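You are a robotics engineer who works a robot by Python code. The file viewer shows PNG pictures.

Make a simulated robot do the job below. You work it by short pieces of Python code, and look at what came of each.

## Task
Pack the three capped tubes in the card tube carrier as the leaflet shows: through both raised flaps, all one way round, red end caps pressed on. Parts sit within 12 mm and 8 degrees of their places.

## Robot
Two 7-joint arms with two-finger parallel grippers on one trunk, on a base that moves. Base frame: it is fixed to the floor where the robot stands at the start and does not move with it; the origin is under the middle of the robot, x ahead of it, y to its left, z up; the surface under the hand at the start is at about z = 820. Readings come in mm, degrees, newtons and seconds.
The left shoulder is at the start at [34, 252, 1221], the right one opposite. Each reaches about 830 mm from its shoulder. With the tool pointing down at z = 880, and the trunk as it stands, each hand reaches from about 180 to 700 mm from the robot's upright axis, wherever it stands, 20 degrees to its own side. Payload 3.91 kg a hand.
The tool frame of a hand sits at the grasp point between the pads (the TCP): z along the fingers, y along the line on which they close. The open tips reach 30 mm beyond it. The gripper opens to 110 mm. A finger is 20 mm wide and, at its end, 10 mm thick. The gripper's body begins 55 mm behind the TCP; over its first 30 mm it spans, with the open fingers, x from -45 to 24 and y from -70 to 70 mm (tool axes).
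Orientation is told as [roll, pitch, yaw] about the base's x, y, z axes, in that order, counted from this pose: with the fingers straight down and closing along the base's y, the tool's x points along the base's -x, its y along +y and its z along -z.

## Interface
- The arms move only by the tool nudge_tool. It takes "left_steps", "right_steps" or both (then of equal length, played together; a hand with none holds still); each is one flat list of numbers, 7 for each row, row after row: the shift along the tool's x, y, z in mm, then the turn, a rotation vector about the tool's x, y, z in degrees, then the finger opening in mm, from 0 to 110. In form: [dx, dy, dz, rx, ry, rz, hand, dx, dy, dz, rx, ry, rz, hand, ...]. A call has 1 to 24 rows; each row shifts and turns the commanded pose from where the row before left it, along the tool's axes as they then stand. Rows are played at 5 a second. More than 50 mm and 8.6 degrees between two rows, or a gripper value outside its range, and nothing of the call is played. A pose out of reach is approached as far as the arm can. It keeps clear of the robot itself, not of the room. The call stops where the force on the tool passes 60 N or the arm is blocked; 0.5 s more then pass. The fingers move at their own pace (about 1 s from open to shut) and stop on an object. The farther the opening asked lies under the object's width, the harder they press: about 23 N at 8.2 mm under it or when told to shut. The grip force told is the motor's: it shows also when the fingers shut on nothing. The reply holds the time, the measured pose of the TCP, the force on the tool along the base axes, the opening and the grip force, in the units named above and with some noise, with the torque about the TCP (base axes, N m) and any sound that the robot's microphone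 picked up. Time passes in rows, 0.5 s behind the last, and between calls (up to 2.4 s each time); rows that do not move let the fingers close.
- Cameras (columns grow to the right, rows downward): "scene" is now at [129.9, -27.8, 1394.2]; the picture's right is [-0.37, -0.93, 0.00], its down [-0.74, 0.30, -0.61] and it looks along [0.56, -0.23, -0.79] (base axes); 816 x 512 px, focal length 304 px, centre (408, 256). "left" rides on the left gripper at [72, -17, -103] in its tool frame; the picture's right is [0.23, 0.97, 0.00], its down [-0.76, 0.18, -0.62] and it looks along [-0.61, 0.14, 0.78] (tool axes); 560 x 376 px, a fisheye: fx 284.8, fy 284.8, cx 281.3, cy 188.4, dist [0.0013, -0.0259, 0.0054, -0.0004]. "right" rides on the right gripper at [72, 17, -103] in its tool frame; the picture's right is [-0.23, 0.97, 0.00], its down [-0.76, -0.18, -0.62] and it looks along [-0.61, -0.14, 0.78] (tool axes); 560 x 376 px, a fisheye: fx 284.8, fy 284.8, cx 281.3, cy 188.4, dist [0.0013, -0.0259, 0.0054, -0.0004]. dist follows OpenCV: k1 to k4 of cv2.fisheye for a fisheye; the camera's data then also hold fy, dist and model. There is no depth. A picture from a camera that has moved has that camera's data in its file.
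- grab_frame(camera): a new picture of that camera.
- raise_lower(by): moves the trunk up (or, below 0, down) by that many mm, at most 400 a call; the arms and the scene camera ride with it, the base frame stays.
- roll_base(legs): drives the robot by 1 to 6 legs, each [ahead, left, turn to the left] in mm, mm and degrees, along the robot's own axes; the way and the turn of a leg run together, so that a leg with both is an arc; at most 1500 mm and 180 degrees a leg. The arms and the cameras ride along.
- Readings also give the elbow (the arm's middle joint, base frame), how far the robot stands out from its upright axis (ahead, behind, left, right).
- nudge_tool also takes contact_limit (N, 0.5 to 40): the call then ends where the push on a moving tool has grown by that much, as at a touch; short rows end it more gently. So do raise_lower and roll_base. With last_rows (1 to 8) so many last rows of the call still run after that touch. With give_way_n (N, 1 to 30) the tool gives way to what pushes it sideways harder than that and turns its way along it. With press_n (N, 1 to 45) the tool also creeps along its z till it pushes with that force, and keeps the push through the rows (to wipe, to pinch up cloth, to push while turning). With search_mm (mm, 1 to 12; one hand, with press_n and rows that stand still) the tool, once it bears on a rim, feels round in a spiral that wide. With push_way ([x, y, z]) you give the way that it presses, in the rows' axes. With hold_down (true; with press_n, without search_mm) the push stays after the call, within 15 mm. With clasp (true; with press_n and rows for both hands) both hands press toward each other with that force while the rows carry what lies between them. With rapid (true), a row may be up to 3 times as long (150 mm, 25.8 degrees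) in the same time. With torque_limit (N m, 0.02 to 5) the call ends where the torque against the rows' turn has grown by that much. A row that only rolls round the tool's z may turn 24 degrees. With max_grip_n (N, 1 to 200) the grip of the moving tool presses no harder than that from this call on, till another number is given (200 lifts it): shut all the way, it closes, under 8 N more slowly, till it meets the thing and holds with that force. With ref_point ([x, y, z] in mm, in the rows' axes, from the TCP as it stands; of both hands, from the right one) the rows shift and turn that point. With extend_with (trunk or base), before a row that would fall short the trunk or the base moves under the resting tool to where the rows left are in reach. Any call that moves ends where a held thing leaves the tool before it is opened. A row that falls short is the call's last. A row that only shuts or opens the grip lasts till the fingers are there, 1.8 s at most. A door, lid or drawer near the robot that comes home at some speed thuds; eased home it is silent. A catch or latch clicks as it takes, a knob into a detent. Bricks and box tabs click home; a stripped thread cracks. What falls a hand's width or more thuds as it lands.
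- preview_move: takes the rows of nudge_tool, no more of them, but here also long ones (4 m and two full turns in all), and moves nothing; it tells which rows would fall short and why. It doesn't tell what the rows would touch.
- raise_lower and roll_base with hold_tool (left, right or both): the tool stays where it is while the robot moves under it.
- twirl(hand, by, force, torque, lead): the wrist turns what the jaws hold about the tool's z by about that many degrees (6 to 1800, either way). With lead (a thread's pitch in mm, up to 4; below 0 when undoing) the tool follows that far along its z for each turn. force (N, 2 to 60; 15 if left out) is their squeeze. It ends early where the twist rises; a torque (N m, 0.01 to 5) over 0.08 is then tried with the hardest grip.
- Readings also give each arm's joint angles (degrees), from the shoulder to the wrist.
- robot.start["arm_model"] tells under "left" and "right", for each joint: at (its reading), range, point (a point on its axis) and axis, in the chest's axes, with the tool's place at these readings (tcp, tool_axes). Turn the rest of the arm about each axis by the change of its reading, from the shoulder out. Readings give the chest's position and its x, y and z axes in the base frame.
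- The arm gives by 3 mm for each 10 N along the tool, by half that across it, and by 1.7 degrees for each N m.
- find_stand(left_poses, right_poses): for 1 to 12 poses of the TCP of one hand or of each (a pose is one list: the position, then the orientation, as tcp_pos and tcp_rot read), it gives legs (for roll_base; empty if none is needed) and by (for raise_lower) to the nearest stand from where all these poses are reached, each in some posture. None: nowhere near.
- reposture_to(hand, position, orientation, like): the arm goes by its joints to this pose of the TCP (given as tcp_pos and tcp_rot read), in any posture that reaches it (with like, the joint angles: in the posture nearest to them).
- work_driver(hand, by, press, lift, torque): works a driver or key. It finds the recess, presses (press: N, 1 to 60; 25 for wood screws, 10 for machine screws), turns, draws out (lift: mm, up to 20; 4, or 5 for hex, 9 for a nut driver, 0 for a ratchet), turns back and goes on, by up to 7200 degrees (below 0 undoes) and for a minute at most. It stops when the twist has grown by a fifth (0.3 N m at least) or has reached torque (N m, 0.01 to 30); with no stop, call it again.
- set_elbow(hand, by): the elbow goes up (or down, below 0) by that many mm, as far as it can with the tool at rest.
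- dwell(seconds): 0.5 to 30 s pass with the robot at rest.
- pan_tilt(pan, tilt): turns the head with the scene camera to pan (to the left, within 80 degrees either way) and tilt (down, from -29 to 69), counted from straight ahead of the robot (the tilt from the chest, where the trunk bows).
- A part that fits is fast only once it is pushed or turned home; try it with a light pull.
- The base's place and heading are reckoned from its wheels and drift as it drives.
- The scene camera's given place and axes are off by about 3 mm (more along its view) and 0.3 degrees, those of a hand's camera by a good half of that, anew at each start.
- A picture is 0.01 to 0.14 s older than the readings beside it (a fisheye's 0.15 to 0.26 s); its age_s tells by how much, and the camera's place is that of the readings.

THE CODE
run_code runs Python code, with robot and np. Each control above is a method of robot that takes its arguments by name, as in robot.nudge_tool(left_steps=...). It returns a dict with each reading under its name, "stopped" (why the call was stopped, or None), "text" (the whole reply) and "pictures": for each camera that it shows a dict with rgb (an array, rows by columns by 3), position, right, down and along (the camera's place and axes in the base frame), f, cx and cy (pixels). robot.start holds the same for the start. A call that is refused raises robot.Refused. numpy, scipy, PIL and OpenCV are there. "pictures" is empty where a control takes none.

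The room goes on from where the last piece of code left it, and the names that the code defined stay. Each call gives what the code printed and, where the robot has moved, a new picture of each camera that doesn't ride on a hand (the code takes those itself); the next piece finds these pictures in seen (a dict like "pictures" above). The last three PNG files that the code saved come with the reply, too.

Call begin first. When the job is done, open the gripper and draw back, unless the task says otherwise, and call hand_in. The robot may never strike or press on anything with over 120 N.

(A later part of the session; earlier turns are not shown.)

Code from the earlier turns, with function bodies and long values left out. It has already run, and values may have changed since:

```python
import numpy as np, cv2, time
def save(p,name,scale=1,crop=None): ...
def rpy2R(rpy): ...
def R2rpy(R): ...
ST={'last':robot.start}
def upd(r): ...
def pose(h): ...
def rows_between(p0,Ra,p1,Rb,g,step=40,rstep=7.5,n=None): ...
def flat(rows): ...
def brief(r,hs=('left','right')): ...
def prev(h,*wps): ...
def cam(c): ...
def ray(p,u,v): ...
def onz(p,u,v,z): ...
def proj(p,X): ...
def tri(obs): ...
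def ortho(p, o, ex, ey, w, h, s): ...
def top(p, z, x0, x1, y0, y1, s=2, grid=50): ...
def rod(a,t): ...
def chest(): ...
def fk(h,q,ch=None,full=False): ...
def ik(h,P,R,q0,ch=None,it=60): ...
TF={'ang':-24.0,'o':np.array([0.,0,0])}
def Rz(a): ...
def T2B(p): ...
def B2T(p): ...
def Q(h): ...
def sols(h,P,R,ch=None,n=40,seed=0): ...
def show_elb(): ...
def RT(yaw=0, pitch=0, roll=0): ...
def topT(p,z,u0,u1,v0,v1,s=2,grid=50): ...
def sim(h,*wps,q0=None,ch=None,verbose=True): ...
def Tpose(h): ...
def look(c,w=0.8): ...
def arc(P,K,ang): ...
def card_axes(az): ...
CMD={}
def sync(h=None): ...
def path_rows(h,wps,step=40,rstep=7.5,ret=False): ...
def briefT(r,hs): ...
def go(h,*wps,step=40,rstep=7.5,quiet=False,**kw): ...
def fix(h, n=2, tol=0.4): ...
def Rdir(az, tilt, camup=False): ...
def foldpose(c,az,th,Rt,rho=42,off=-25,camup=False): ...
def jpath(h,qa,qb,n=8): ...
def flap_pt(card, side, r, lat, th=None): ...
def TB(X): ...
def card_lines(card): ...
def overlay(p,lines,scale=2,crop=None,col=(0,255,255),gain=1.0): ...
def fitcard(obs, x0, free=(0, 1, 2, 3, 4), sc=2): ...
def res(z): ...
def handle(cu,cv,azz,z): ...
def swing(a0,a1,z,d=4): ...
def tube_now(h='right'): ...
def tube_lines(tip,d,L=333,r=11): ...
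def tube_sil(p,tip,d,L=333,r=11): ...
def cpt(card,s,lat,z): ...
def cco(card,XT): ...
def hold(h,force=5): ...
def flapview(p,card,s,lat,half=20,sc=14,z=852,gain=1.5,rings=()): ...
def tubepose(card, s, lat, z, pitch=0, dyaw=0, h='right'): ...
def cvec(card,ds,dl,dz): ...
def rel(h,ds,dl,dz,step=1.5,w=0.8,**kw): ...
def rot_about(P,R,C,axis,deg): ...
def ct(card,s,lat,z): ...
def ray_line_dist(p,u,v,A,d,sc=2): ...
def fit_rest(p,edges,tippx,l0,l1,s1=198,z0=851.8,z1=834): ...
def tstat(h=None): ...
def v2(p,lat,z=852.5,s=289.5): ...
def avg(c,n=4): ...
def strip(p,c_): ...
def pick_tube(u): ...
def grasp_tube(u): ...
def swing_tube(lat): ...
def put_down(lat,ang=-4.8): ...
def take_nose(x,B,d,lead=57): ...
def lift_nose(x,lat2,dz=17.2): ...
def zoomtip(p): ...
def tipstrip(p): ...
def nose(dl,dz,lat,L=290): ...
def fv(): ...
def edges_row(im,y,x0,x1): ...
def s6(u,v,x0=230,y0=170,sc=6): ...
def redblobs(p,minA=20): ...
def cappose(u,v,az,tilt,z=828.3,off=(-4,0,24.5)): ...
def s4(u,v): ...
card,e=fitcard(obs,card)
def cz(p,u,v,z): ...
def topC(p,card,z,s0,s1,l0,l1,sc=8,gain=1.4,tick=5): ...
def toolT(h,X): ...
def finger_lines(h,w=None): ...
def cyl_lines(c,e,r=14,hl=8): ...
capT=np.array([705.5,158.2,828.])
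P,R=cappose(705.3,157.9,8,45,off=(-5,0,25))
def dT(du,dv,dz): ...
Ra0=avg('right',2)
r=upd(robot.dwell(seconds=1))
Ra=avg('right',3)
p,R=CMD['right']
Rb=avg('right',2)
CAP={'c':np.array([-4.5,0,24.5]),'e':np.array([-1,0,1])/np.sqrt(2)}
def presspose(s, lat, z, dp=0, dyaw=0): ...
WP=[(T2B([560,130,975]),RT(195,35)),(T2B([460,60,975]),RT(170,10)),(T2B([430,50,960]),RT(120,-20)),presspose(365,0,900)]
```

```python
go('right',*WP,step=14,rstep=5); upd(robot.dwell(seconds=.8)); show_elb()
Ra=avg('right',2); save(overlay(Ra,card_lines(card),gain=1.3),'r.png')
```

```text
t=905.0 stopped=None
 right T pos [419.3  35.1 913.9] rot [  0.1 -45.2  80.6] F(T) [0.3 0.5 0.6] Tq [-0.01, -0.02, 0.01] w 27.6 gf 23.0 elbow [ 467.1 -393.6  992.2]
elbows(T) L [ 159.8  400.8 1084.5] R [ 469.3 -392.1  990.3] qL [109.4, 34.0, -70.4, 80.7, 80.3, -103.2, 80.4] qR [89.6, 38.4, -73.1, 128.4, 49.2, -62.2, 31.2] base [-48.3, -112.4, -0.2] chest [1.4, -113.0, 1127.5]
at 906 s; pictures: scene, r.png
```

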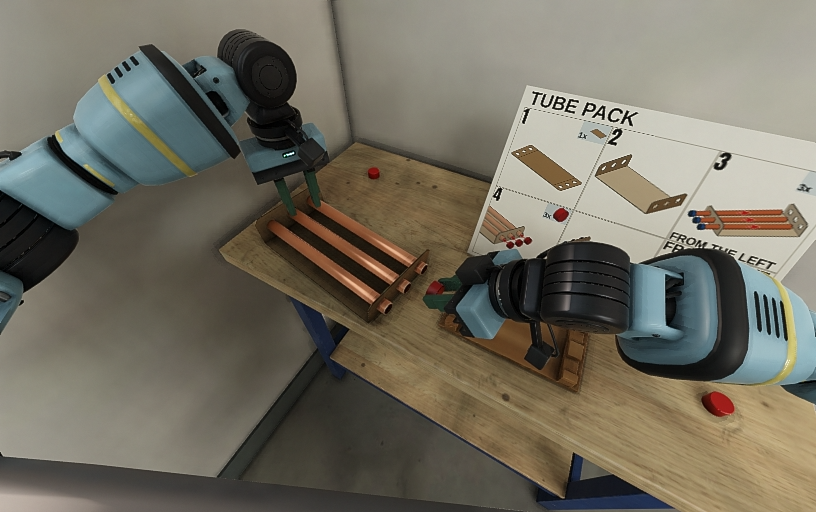

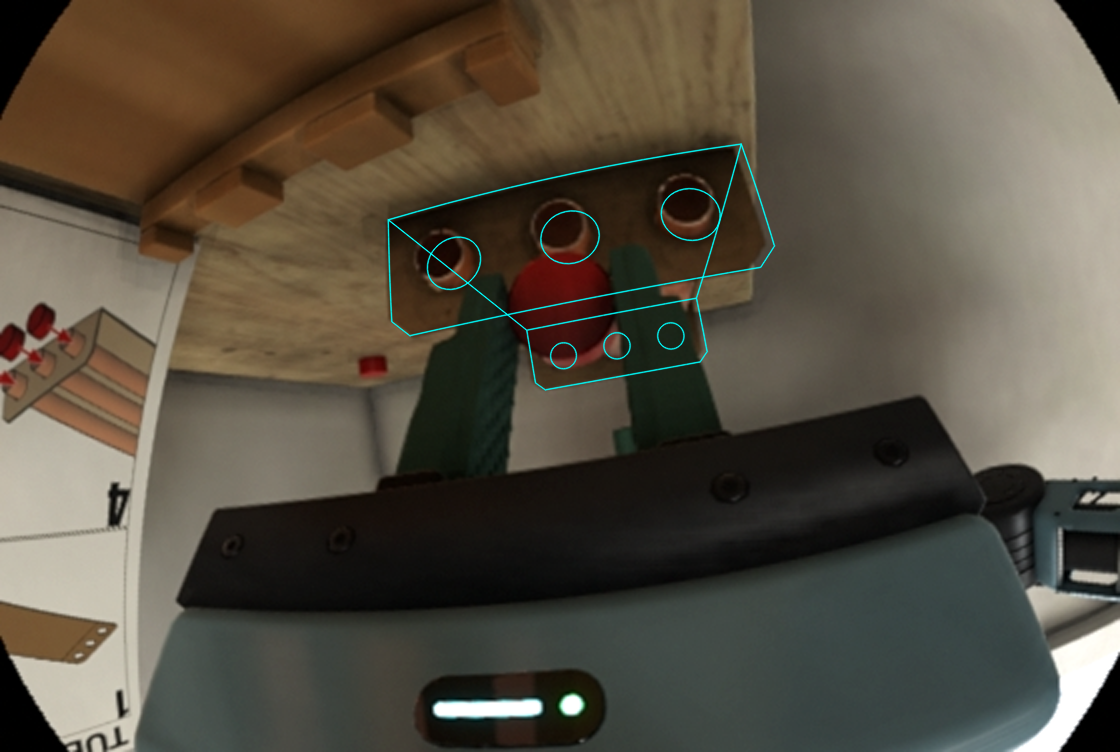

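```python
Rh=RT(card[2]-180,8)
go('left',(cpt(card,256,0,940),Rh,33),step=14,rstep=5,quiet=True); upd(robot.dwell(seconds=.8))
go('left',(cpt(card,258,0,900),Rh,33),step=5,quiet=True); upd(robot.dwell(seconds=.8))
La=avg('left',2); save(topC(La,card,850.8,240,335,-70,70,7),'l0.png')
r=go('left',(cpt(card,260,0,864),Rh),step=2.5,contact_limit=3); upd(robot.dwell(seconds=.7))
La=avg('left',2); save(overlay(La,card_lines(card),gain=1.3),'l.png')
```

```text
t=916.0 stopped=None
 left T pos [443.4 161.4 862.4] rot [ 0.2  8.1 80.8] F(T) [-0.2 -0.4  0.5] Tq [0.02, -0.02, -0.03] w 32.6 gf 0.0 elbow [ 191.   351.7 1012.2]
at 917 s; pictures: scene, l0.png, l.png
```

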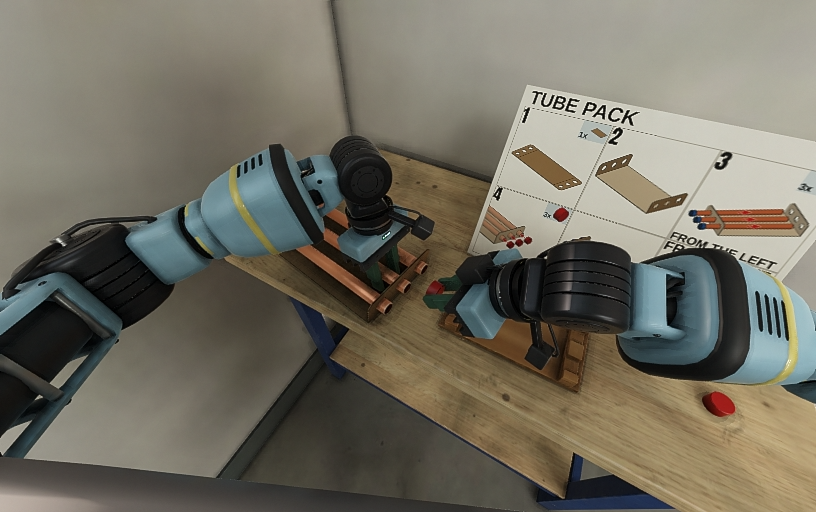

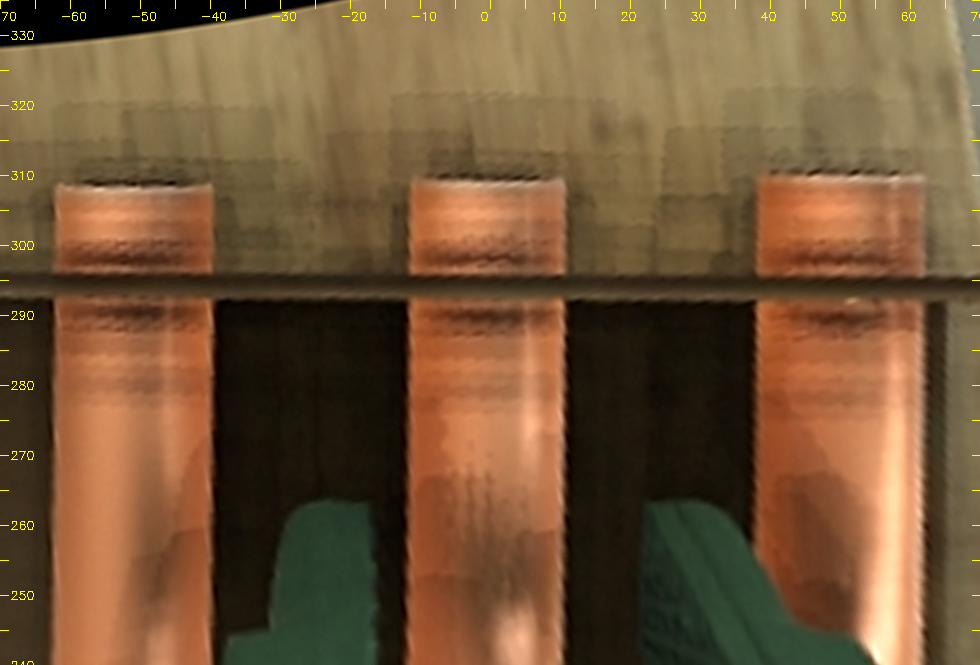

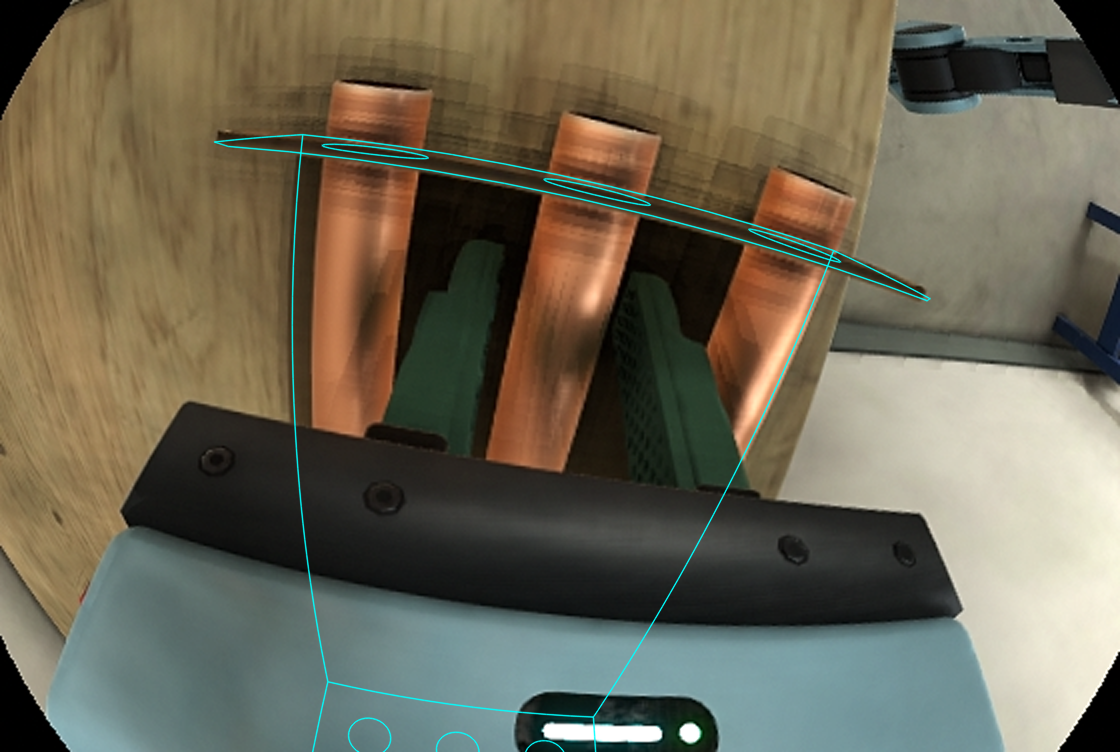

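```python
Rh=RT(card[2]-180,15)
go('left',(cpt(card,257,0,864),Rh),step=1,rstep=1.5,quiet=True); upd(robot.dwell(seconds=.7))
go('left',(None,None,0),quiet=True); r=upd(robot.dwell(seconds=1)); briefT(r,('left',)); print(r['left_mean force'])
rel('left',2.5,0,0,step=0.7); print(ST['last']['left_mean force'])
go('right',presspose(345,0,880),step=4,quiet=True); upd(robot.dwell(seconds=.7))
Rv1=avg('right',3)
r=go('right',presspose(332,0,851),step=2.5,contact_limit=3); upd(robot.dwell(seconds=.8)); show_elb()
La=avg('left',3); Ra=avg('right',3)
save(topC(La,card,850.8,270,345,-70,70,8),'l.png')
save(np.vstack([overlay(q,card_lines(card),gain=2.2,scale=4,crop=(160,80,420,210)) for q in (Rv1,Ra)]),'r.png')
save(overlay(avg('scene',2),[],scale=6,crop=(340,190,530,350),gain=1.3),'s.png')
```

```text
t=920.2 stopped=None
 left T pos [441.9 163.7 862.6] rot [ 0.4 14.9 80.6] F(T) [ 1.2  0.3 -0.2] Tq [0.01, 0.03, -0.03] w 21.6 gf 23.3 elbow [ 183.6  359.6 1006.2]
[0.44, 0.55, 0.23]
[1.31, 1.08, 2.51]
t=927.6 stopped=None
 right T pos [424.9  68.6 862.9] rot [ -0.  -45.3  80.8] F(T) [-0.2  0.8  0.5] Tq [0.0, 0.01, 0.02] w 27.6 gf 23.4 elbow [ 457.  -367.2  965.5]
elbows(T) L [ 182.4  354.3 1004.8] R [ 457.  -367.2  965.5] qL [95.2, 24.4, -68.6, 88.1, 82.1, -93.8, 116.0] qR [86.1, 33.1, -76.9, 120.0, 43.2, -57.6, 29.8] base [-48.3, -112.4, -0.2] chest [1.2, -113.7, 1127.3]
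at 928 s; pictures: scene, l.png, r.png, s.png
```

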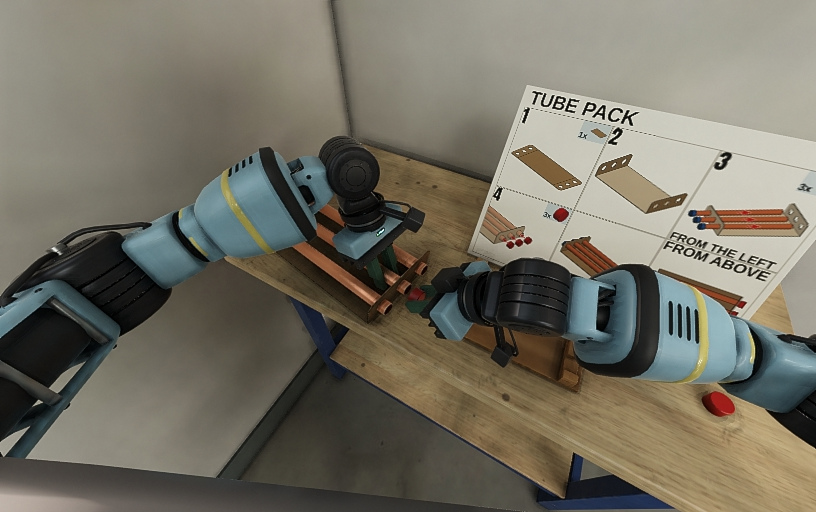

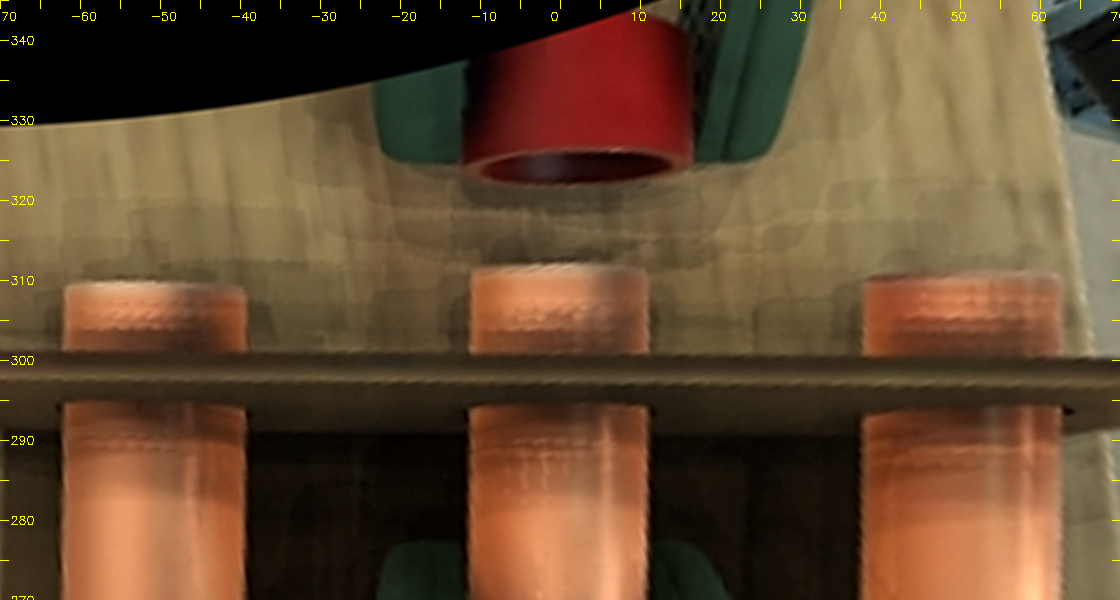

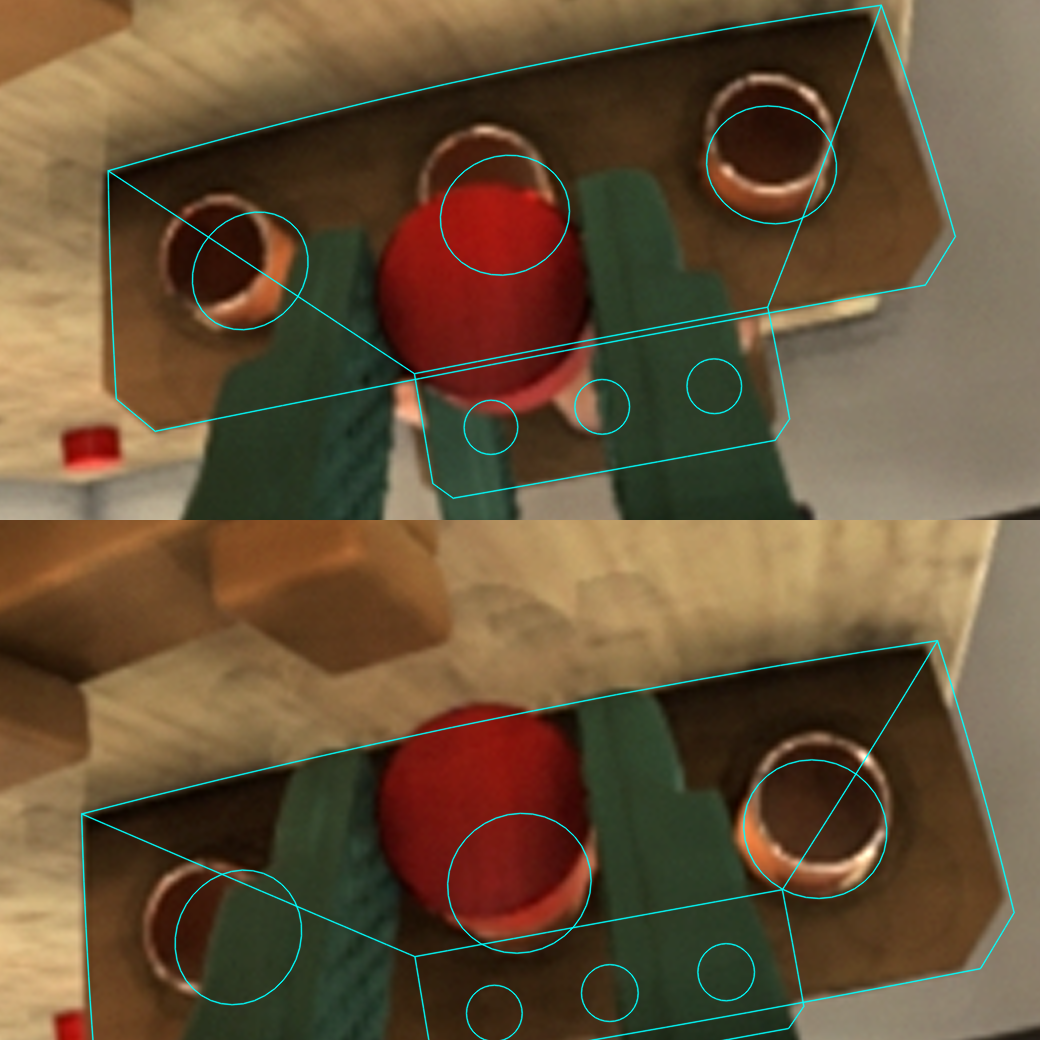

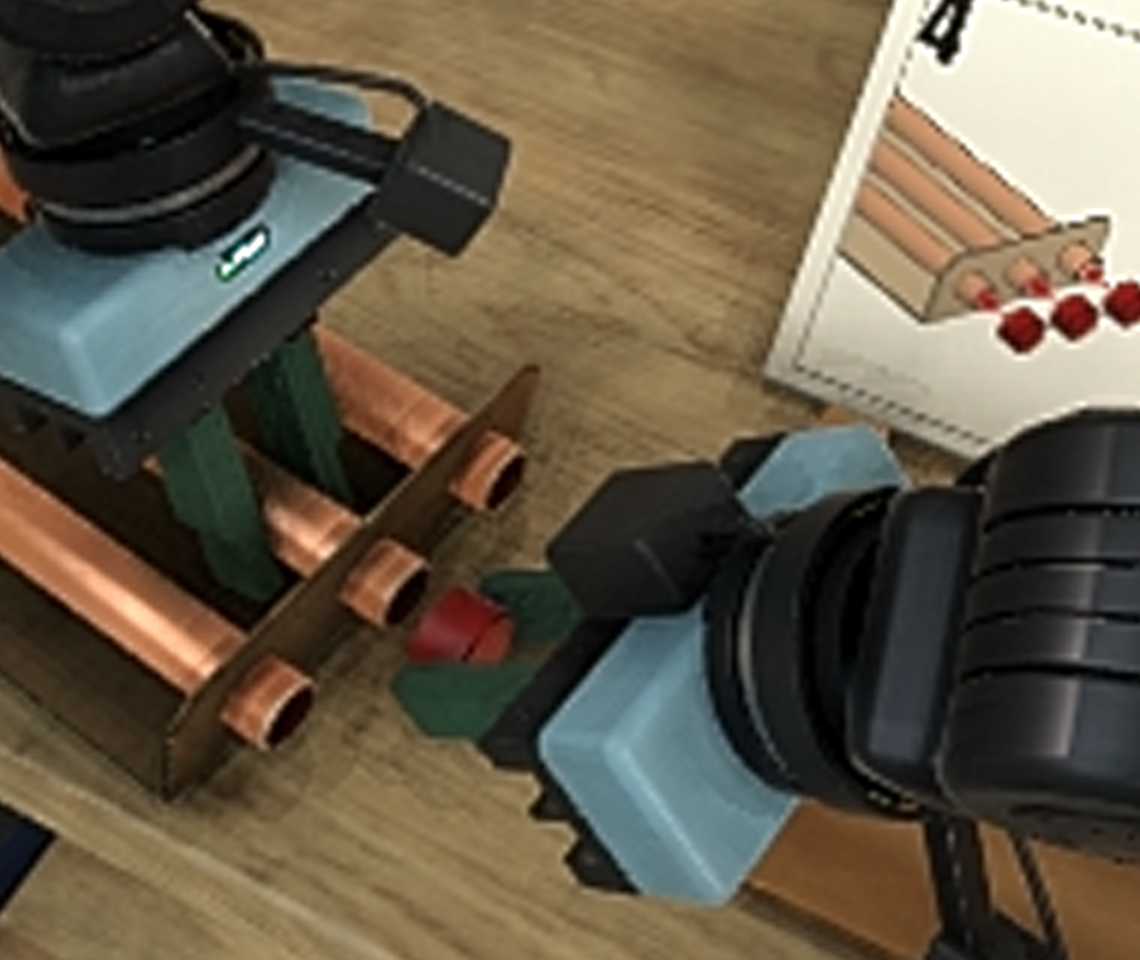

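```python
def endview(p,s,lat,z=850.8,half=20,sc=12,gain=2.2,rings=()):
    return flapview(p,card,s,lat,half=half,sc=sc,z=z,gain=gain,rings=rings)
cy=(0,255,255)
def endstrip(Ra,sL,sR,smouth,lat=0):
    return np.hstack([endview(Ra,sL,-50.5,rings=[(0,0,11,cy)],sc=9),endview(Ra,smouth+16,lat,rings=[(0,0,14,cy)],sc=9),endview(Ra,smouth,lat,rings=[(0,0,14,cy)],sc=9),endview(Ra,sR,50.3,rings=[(0,0,11,cy)],sc=9)])
top=np.hstack([endview(Rv1,309.3,-50.5,rings=[(0,0,11,cy)],sc=9),endview(Rv1,311.5,0,rings=[(0,0,11,cy)],sc=9),endview(Rv1,353.3,0,z=879.8,rings=[(0,0,14,cy)],sc=9),endview(Rv1,310.3,50.3,rings=[(0,0,11,cy)],sc=9)])
save(np.vstack([top,endstrip(Ra,309.3,310.3,324.3)]),'r.png')
print(cco(card,B2T(Ra['position'])),cco(card,B2T(La['position'])))
```

```text
[478.8  18.9 885.3] [302.1 -17.7 981.9]
at 928 s; pictures: r.png
```

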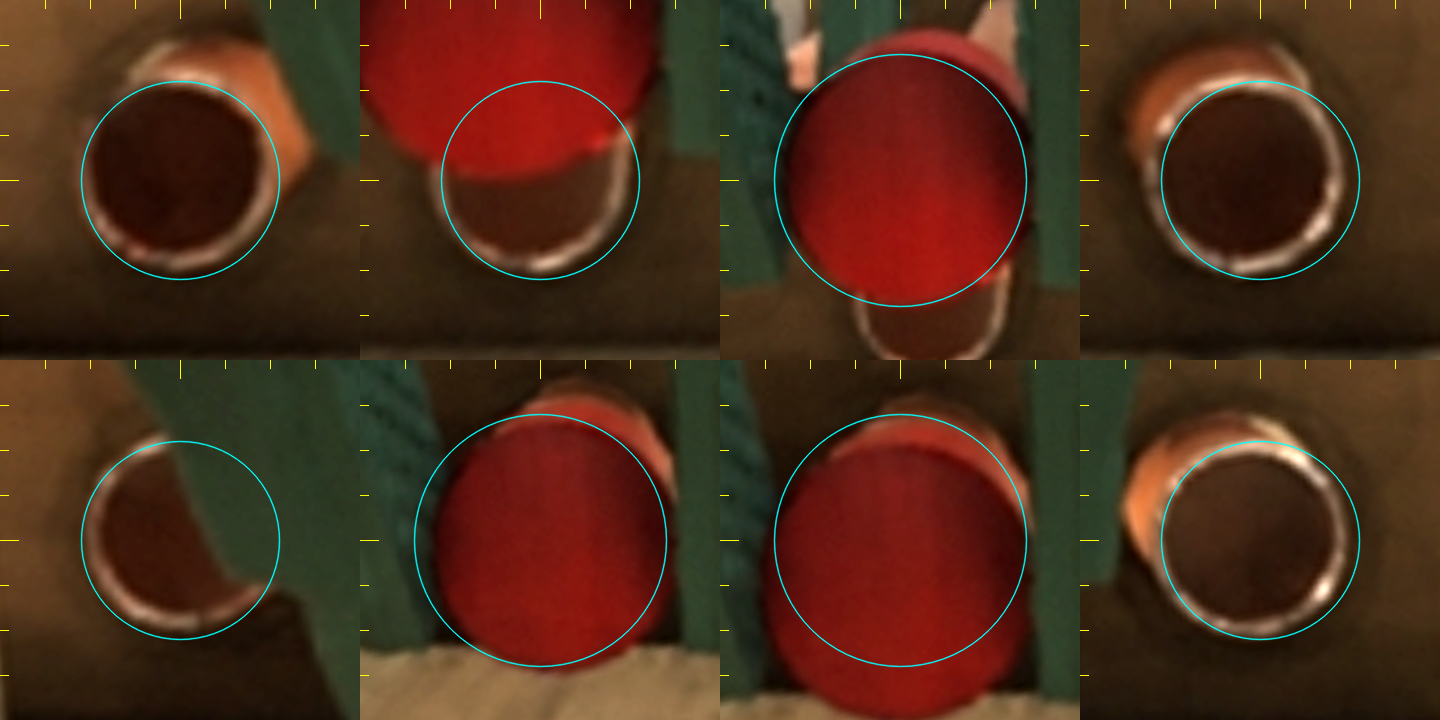

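```python
rel('right',-9.5,-2.3,1.2,step=1.2)
La=avg('left',3); Ra=avg('right',3)
save(topC(La,card,850.8,285,340,-65,65,9),'l.png')
save(endstrip(Ra,309.3,310.3,314.8),'r.png')
def ff():
    r=ST['last']; M=np.array([cvec(card,1,0,0),cvec(card,0,1,0),[0,0,1.]])
    f=lambda h: M@np.array(r.get(h+'_mean force',r[h+'_wrist_force']))
    p,R=pose('right'); pl,Rl=pose('left')
    print('t %.0f FR'%r['t'],f('right'),'FL',f('left'),'cap',cco(card,B2T(p+R@CAP['c'])),'left tcp',cco(card,B2T(pl)),'w',r['right_grip_width'],r['left_grip_width'])
ff()
```

```text
t 931 FR [-0.3 -0.4 -0.1] FL [-0.2 -0.2  2.9] cap [323.9  -0.6 850.4] left tcp [259.9   0.2 863.4] w 27.6 21.6
at 931 s; pictures: scene, l.png, r.png
```

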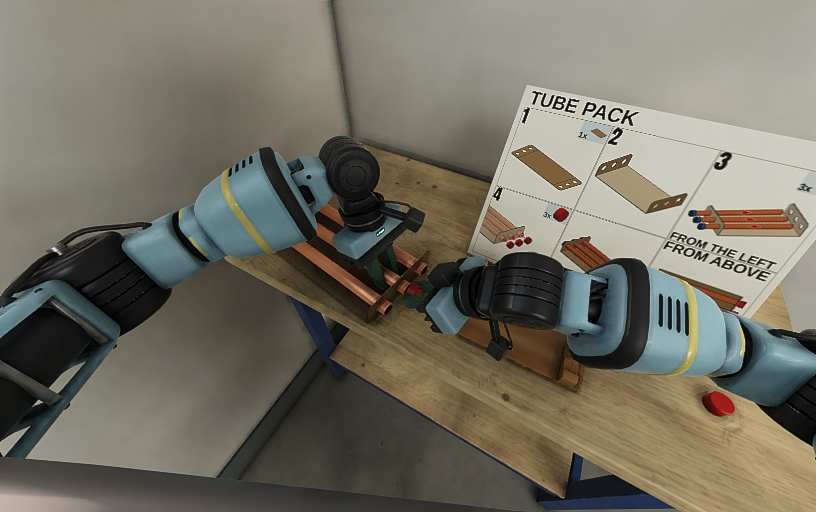

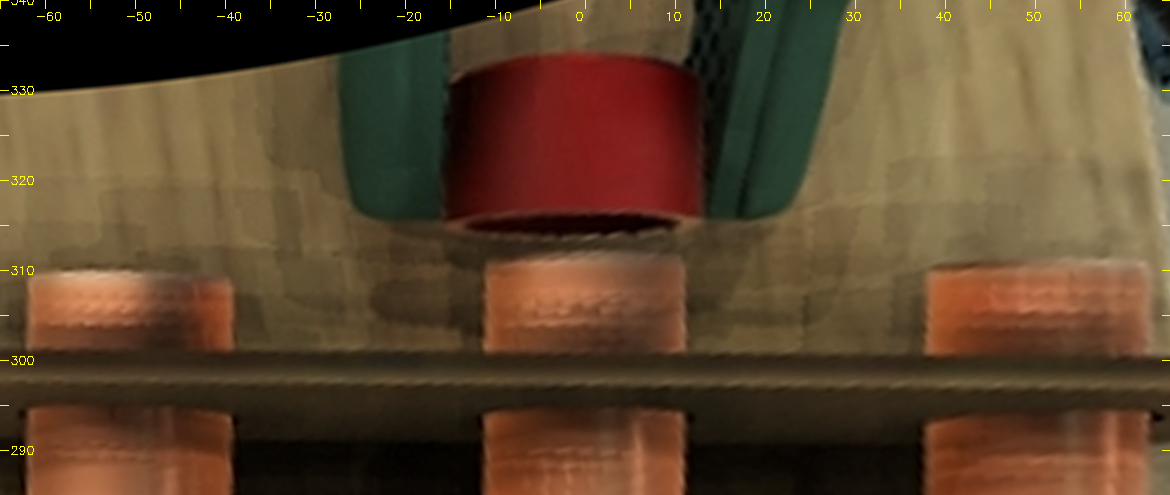

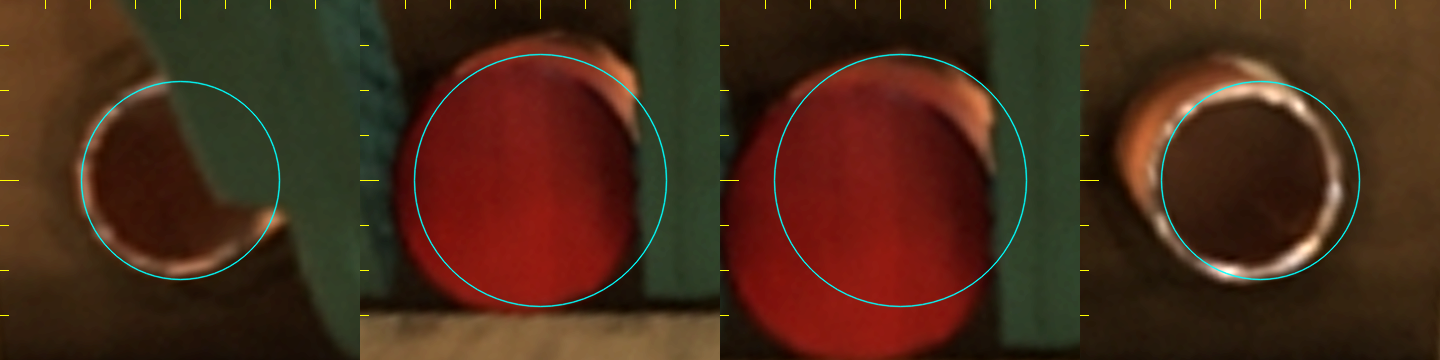

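```python
def both(smouth,lat=0,sL=309.3,sR=310.3):
    global La,Ra
    La=avg('left',3); Ra=avg('right',3); ff()
    a=topC(La,card,850.8,288,338,lat-40,lat+40,9); b=endstrip(Ra,sL,sR,smouth,lat)
    a=np.hstack([a,np.zeros((a.shape[0],b.shape[1]-a.shape[1],3),np.uint8)]); return np.vstack([a,b])
rel('right',-1.5,1.1,1.0,step=0.5); save(both(313.6),'r.png')
```

```text
t 933 FR [ 0.1 -0.3 -0.6] FL [ 0.1 -0.2  3. ] cap [322.    1.3 850.4] left tcp [259.9   0.2 863.4] w 27.6 21.6
at 933 s; pictures: scene, r.png
```

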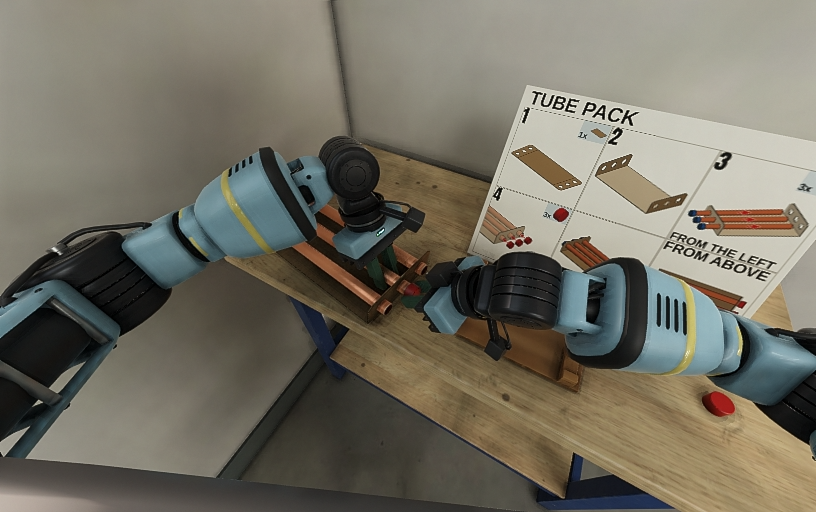

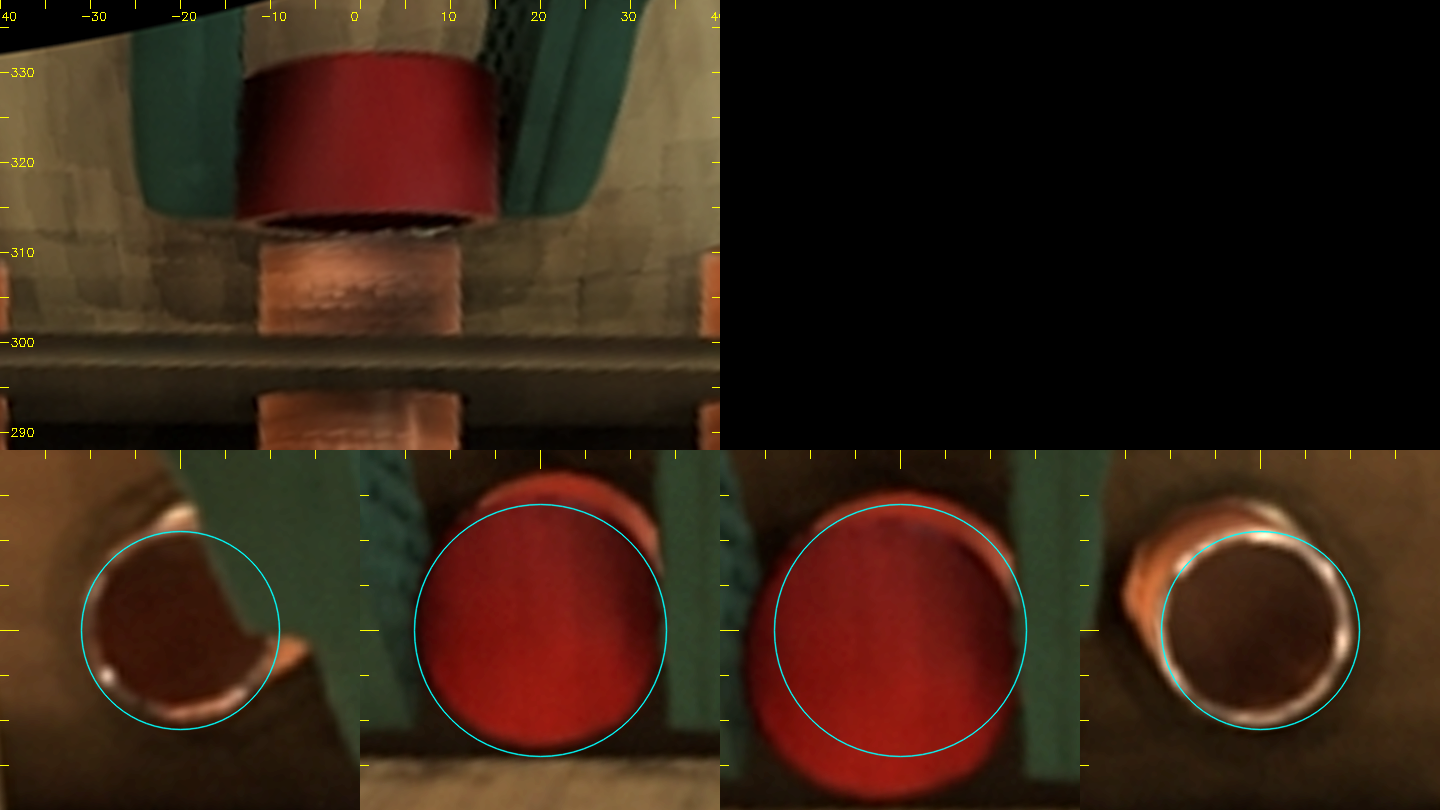

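```python
ims=[]
def tv(lat=0): return topC(avg('left',2),card,850.8,285,335,lat-28,lat+28,8)
for ds,dl in ((-2.5,-0.4),(-2,0),(-2,0)):
    rel('right',ds,dl,0,step=0.5,w=1); ff(); ims.append(tv())
    if np.linalg.norm(ST['last']['right_mean force'])>7: break
save(np.hstack(ims),'l.png')
```

```text
t 936 FR [ 0.   0.2 -0.1] FL [-0.1 -0.3  3. ] cap [320.8   1.  851.2] left tcp [259.9   0.2 863.4] w 27.6 21.6
t 938 FR [-0.  -0.1 -0.2] FL [0.1 0.  2.8] cap [318.6   0.7 852.1] left tcp [259.9   0.2 863.4] w 27.6 21.6
t 940 FR [ 0.  -0.1 -0.4] FL [-0.1 -0.2  2.8] cap [315.6   1.3 851.8] left tcp [259.9   0.2 863.4] w 27.6 21.6
at 940 s; pictures: scene, l.png
```

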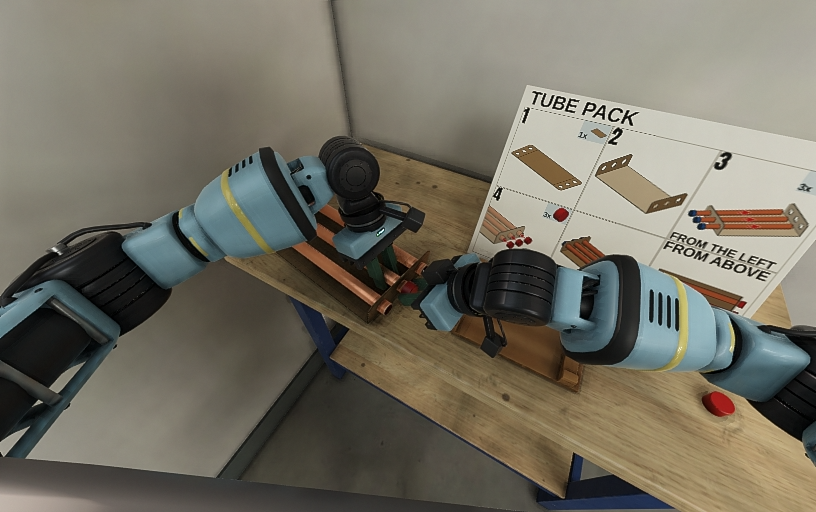

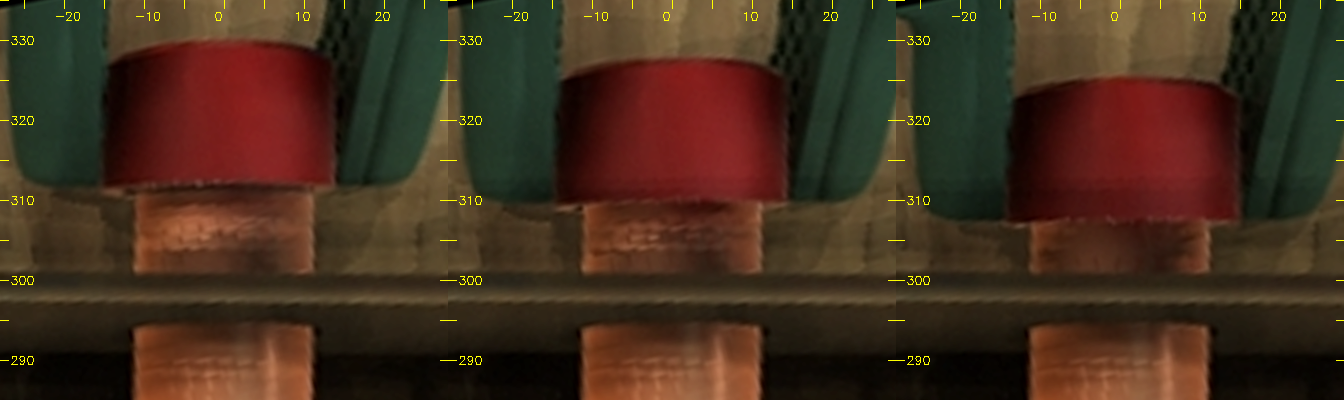

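```python
def extra(r):
    known=('t:','left_','right_','left joints','right joints','trunk travel','robot x','stands out','chest ','head pan','stops so far','stopped in')
    for l in r['text'].split('\n'):
        if l and not l.startswith(known): print('   >>',l)
ims=[]
for i in range(7):
    r=rel('right',-2,-0.2 if i==0 else 0,0,step=0.5,w=1); extra(r); extra(ST['last']); ff(); ims.append(tv())
    if np.linalg.norm(ST['last']['right_mean force'])>7: break
ims=ims[-6:]; ims+=[ims[-1]*0]*(-len(ims)%3)
save(np.vstack([np.hstack(ims[i:i+3]) for i in range(0,len(ims),3)]),'l.png')
```

```text
t 942 FR [ 0.6  1.1 -0.3] FL [-0.  -0.6  3. ] cap [313.7   1.2 851.8] left tcp [259.8   0.1 863.4] w 27.6 21.6
t 945 FR [ 0.7  1.7 -0.7] FL [ 0.2 -1.3  2.5] cap [312.8   0.1 852. ] left tcp [259.8  -0.1 863.4] w 27.6 21.6
t 947 FR [ 0.1  1.2 -0.2] FL [ 0.  -1.   2.7] cap [309.5   0.6 851.9] left tcp [259.7  -0.  863.4] w 27.6 21.6
t 949 FR [ 0.1  0.7 -0.3] FL [ 0.  -1.   2.8] cap [308.3   0.6 851.3] left tcp [259.8   0.1 863.4] w 27.6 21.6
t 951 FR [ 1.7  0.7 -0.2] FL [-1.4 -1.   2.9] cap [305.4   0.4 852.5] left tcp [259.2   0.1 863.4] w 27.6 21.6
   >> heard: snap
t 953 FR [5.6 1.1 0.3] FL [-4.7 -1.3  2.7] cap [305.1   1.2 851. ] left tcp [256.9  -0.3 863.5] w 27.6 21.6
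t 955 FR [8.5 0.2 0.4] FL [-7.3 -1.1  2.5] cap [304.1   0.2 850.5] left tcp [256.3  -0.5 862.8] w 27.6 21.6
at 955 s; pictures: scene, l.png
```

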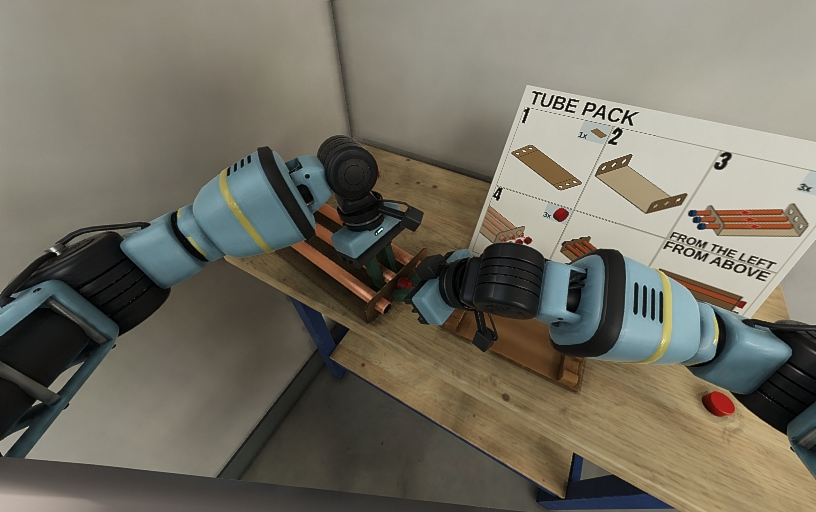

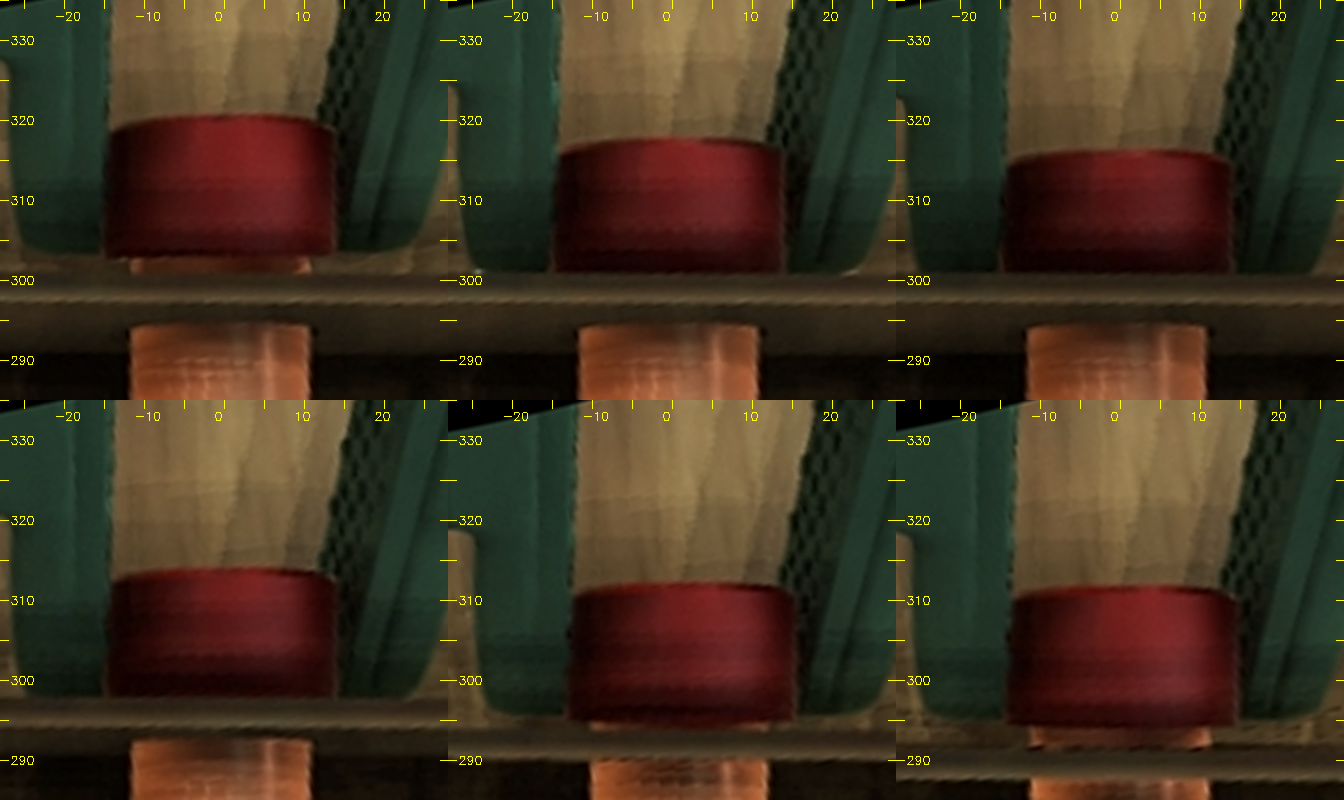

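```python
ims=[]
for ds in (3,1.5,1.5):
    r=rel('right',ds,0,0,step=0.5,w=1); extra(r); ff(); ims.append(tv())
    if ST['last']['right_mean force']@cvec(card,1,0,0)<-3: break
save(np.hstack(ims),'l.png')
```

```text
t 958 FR [4.8 0.5 0.1] FL [-5.5 -1.3  2.6] cap [304.7   0.2 850.5] left tcp [256.9  -0.6 862.9] w 27.6 21.6
t 960 FR [ 0.8  2.1 -0.2] FL [-2.1 -1.7  2.7] cap [305.6   0.5 850.8] left tcp [258.1   1.6 862.9] w 27.6 21.6
t 962 FR [-1.1 -0.5 -0.2] FL [-0.3 -0.4  3.3] cap [307.6  -0.  851.7] left tcp [259.9   1.2 862.8] w 27.6 21.6
at 962 s; pictures: scene, l.png
```

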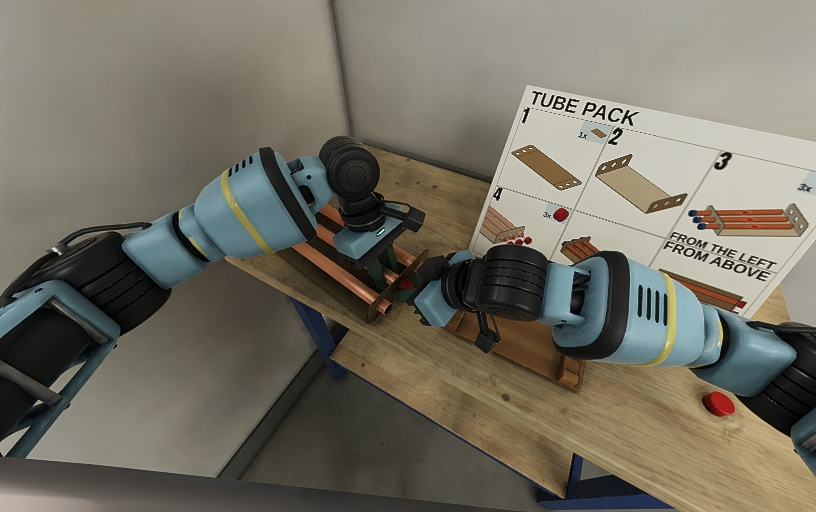

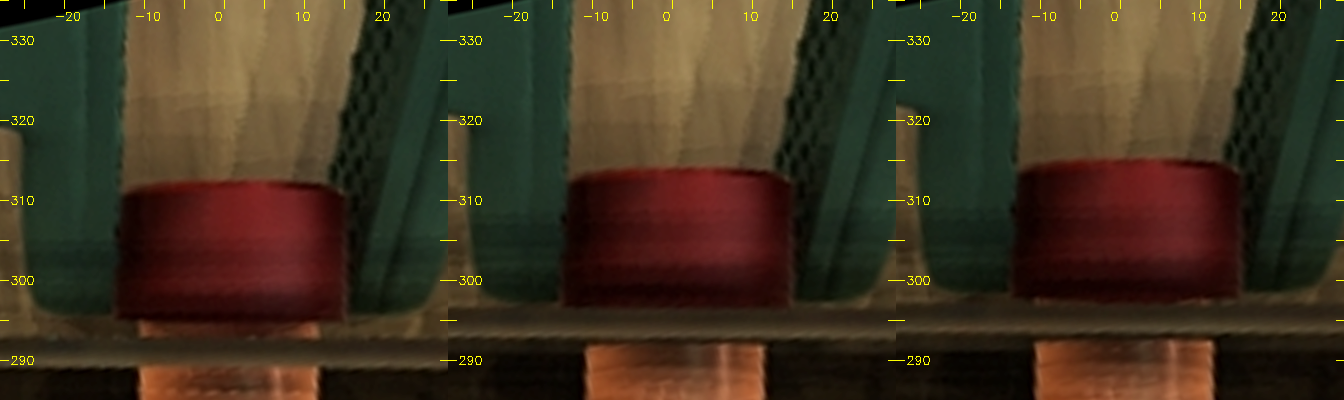

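```python
r=rel('right',2,0,0,step=0.5,w=1); extra(r); ff(); a=tv()
r=rel('right',-2.5,0,0,step=0.5,w=1); extra(r); ff()
go('right',(None,None,37),quiet=True); upd(robot.dwell(seconds=1)); ff()
rel('right',22,0,0,step=2.5); ff(); b=tv()
save(np.hstack([a,b]),'l.png')
save(overlay(avg('scene',2),[],scale=6,crop=(340,190,530,350),gain=1.3),'s.png')
```

```text
t 964 FR [-3.4 -0.2 -1.8] FL [2.3 0.  3.7] cap [307.5   0.6 850.1] left tcp [259.8   1.4 862. ] w 27.6 21.6
t 966 FR [-0.2  2.1 -0.4] FL [ 1.5 -1.6  3. ] cap [307.1   0.4 850.1] left tcp [259.3   1.2 862. ] w 27.6 21.6
t 968 FR [ 0.2 -0.1 -0.1] FL [ 0.7 -0.9  2.9] cap [307.5   0.  852.1] left tcp [259.1   1.3 862. ] w 36.3 21.6
t 971 FR [ 0.3 -0.2  0.2] FL [ 1.1 -0.3  3.1] cap [326.8  -0.5 851.8] left tcp [260.3   0.9 863. ] w 36.3 21.6
at 971 s; pictures: scene, l.png, s.png
```

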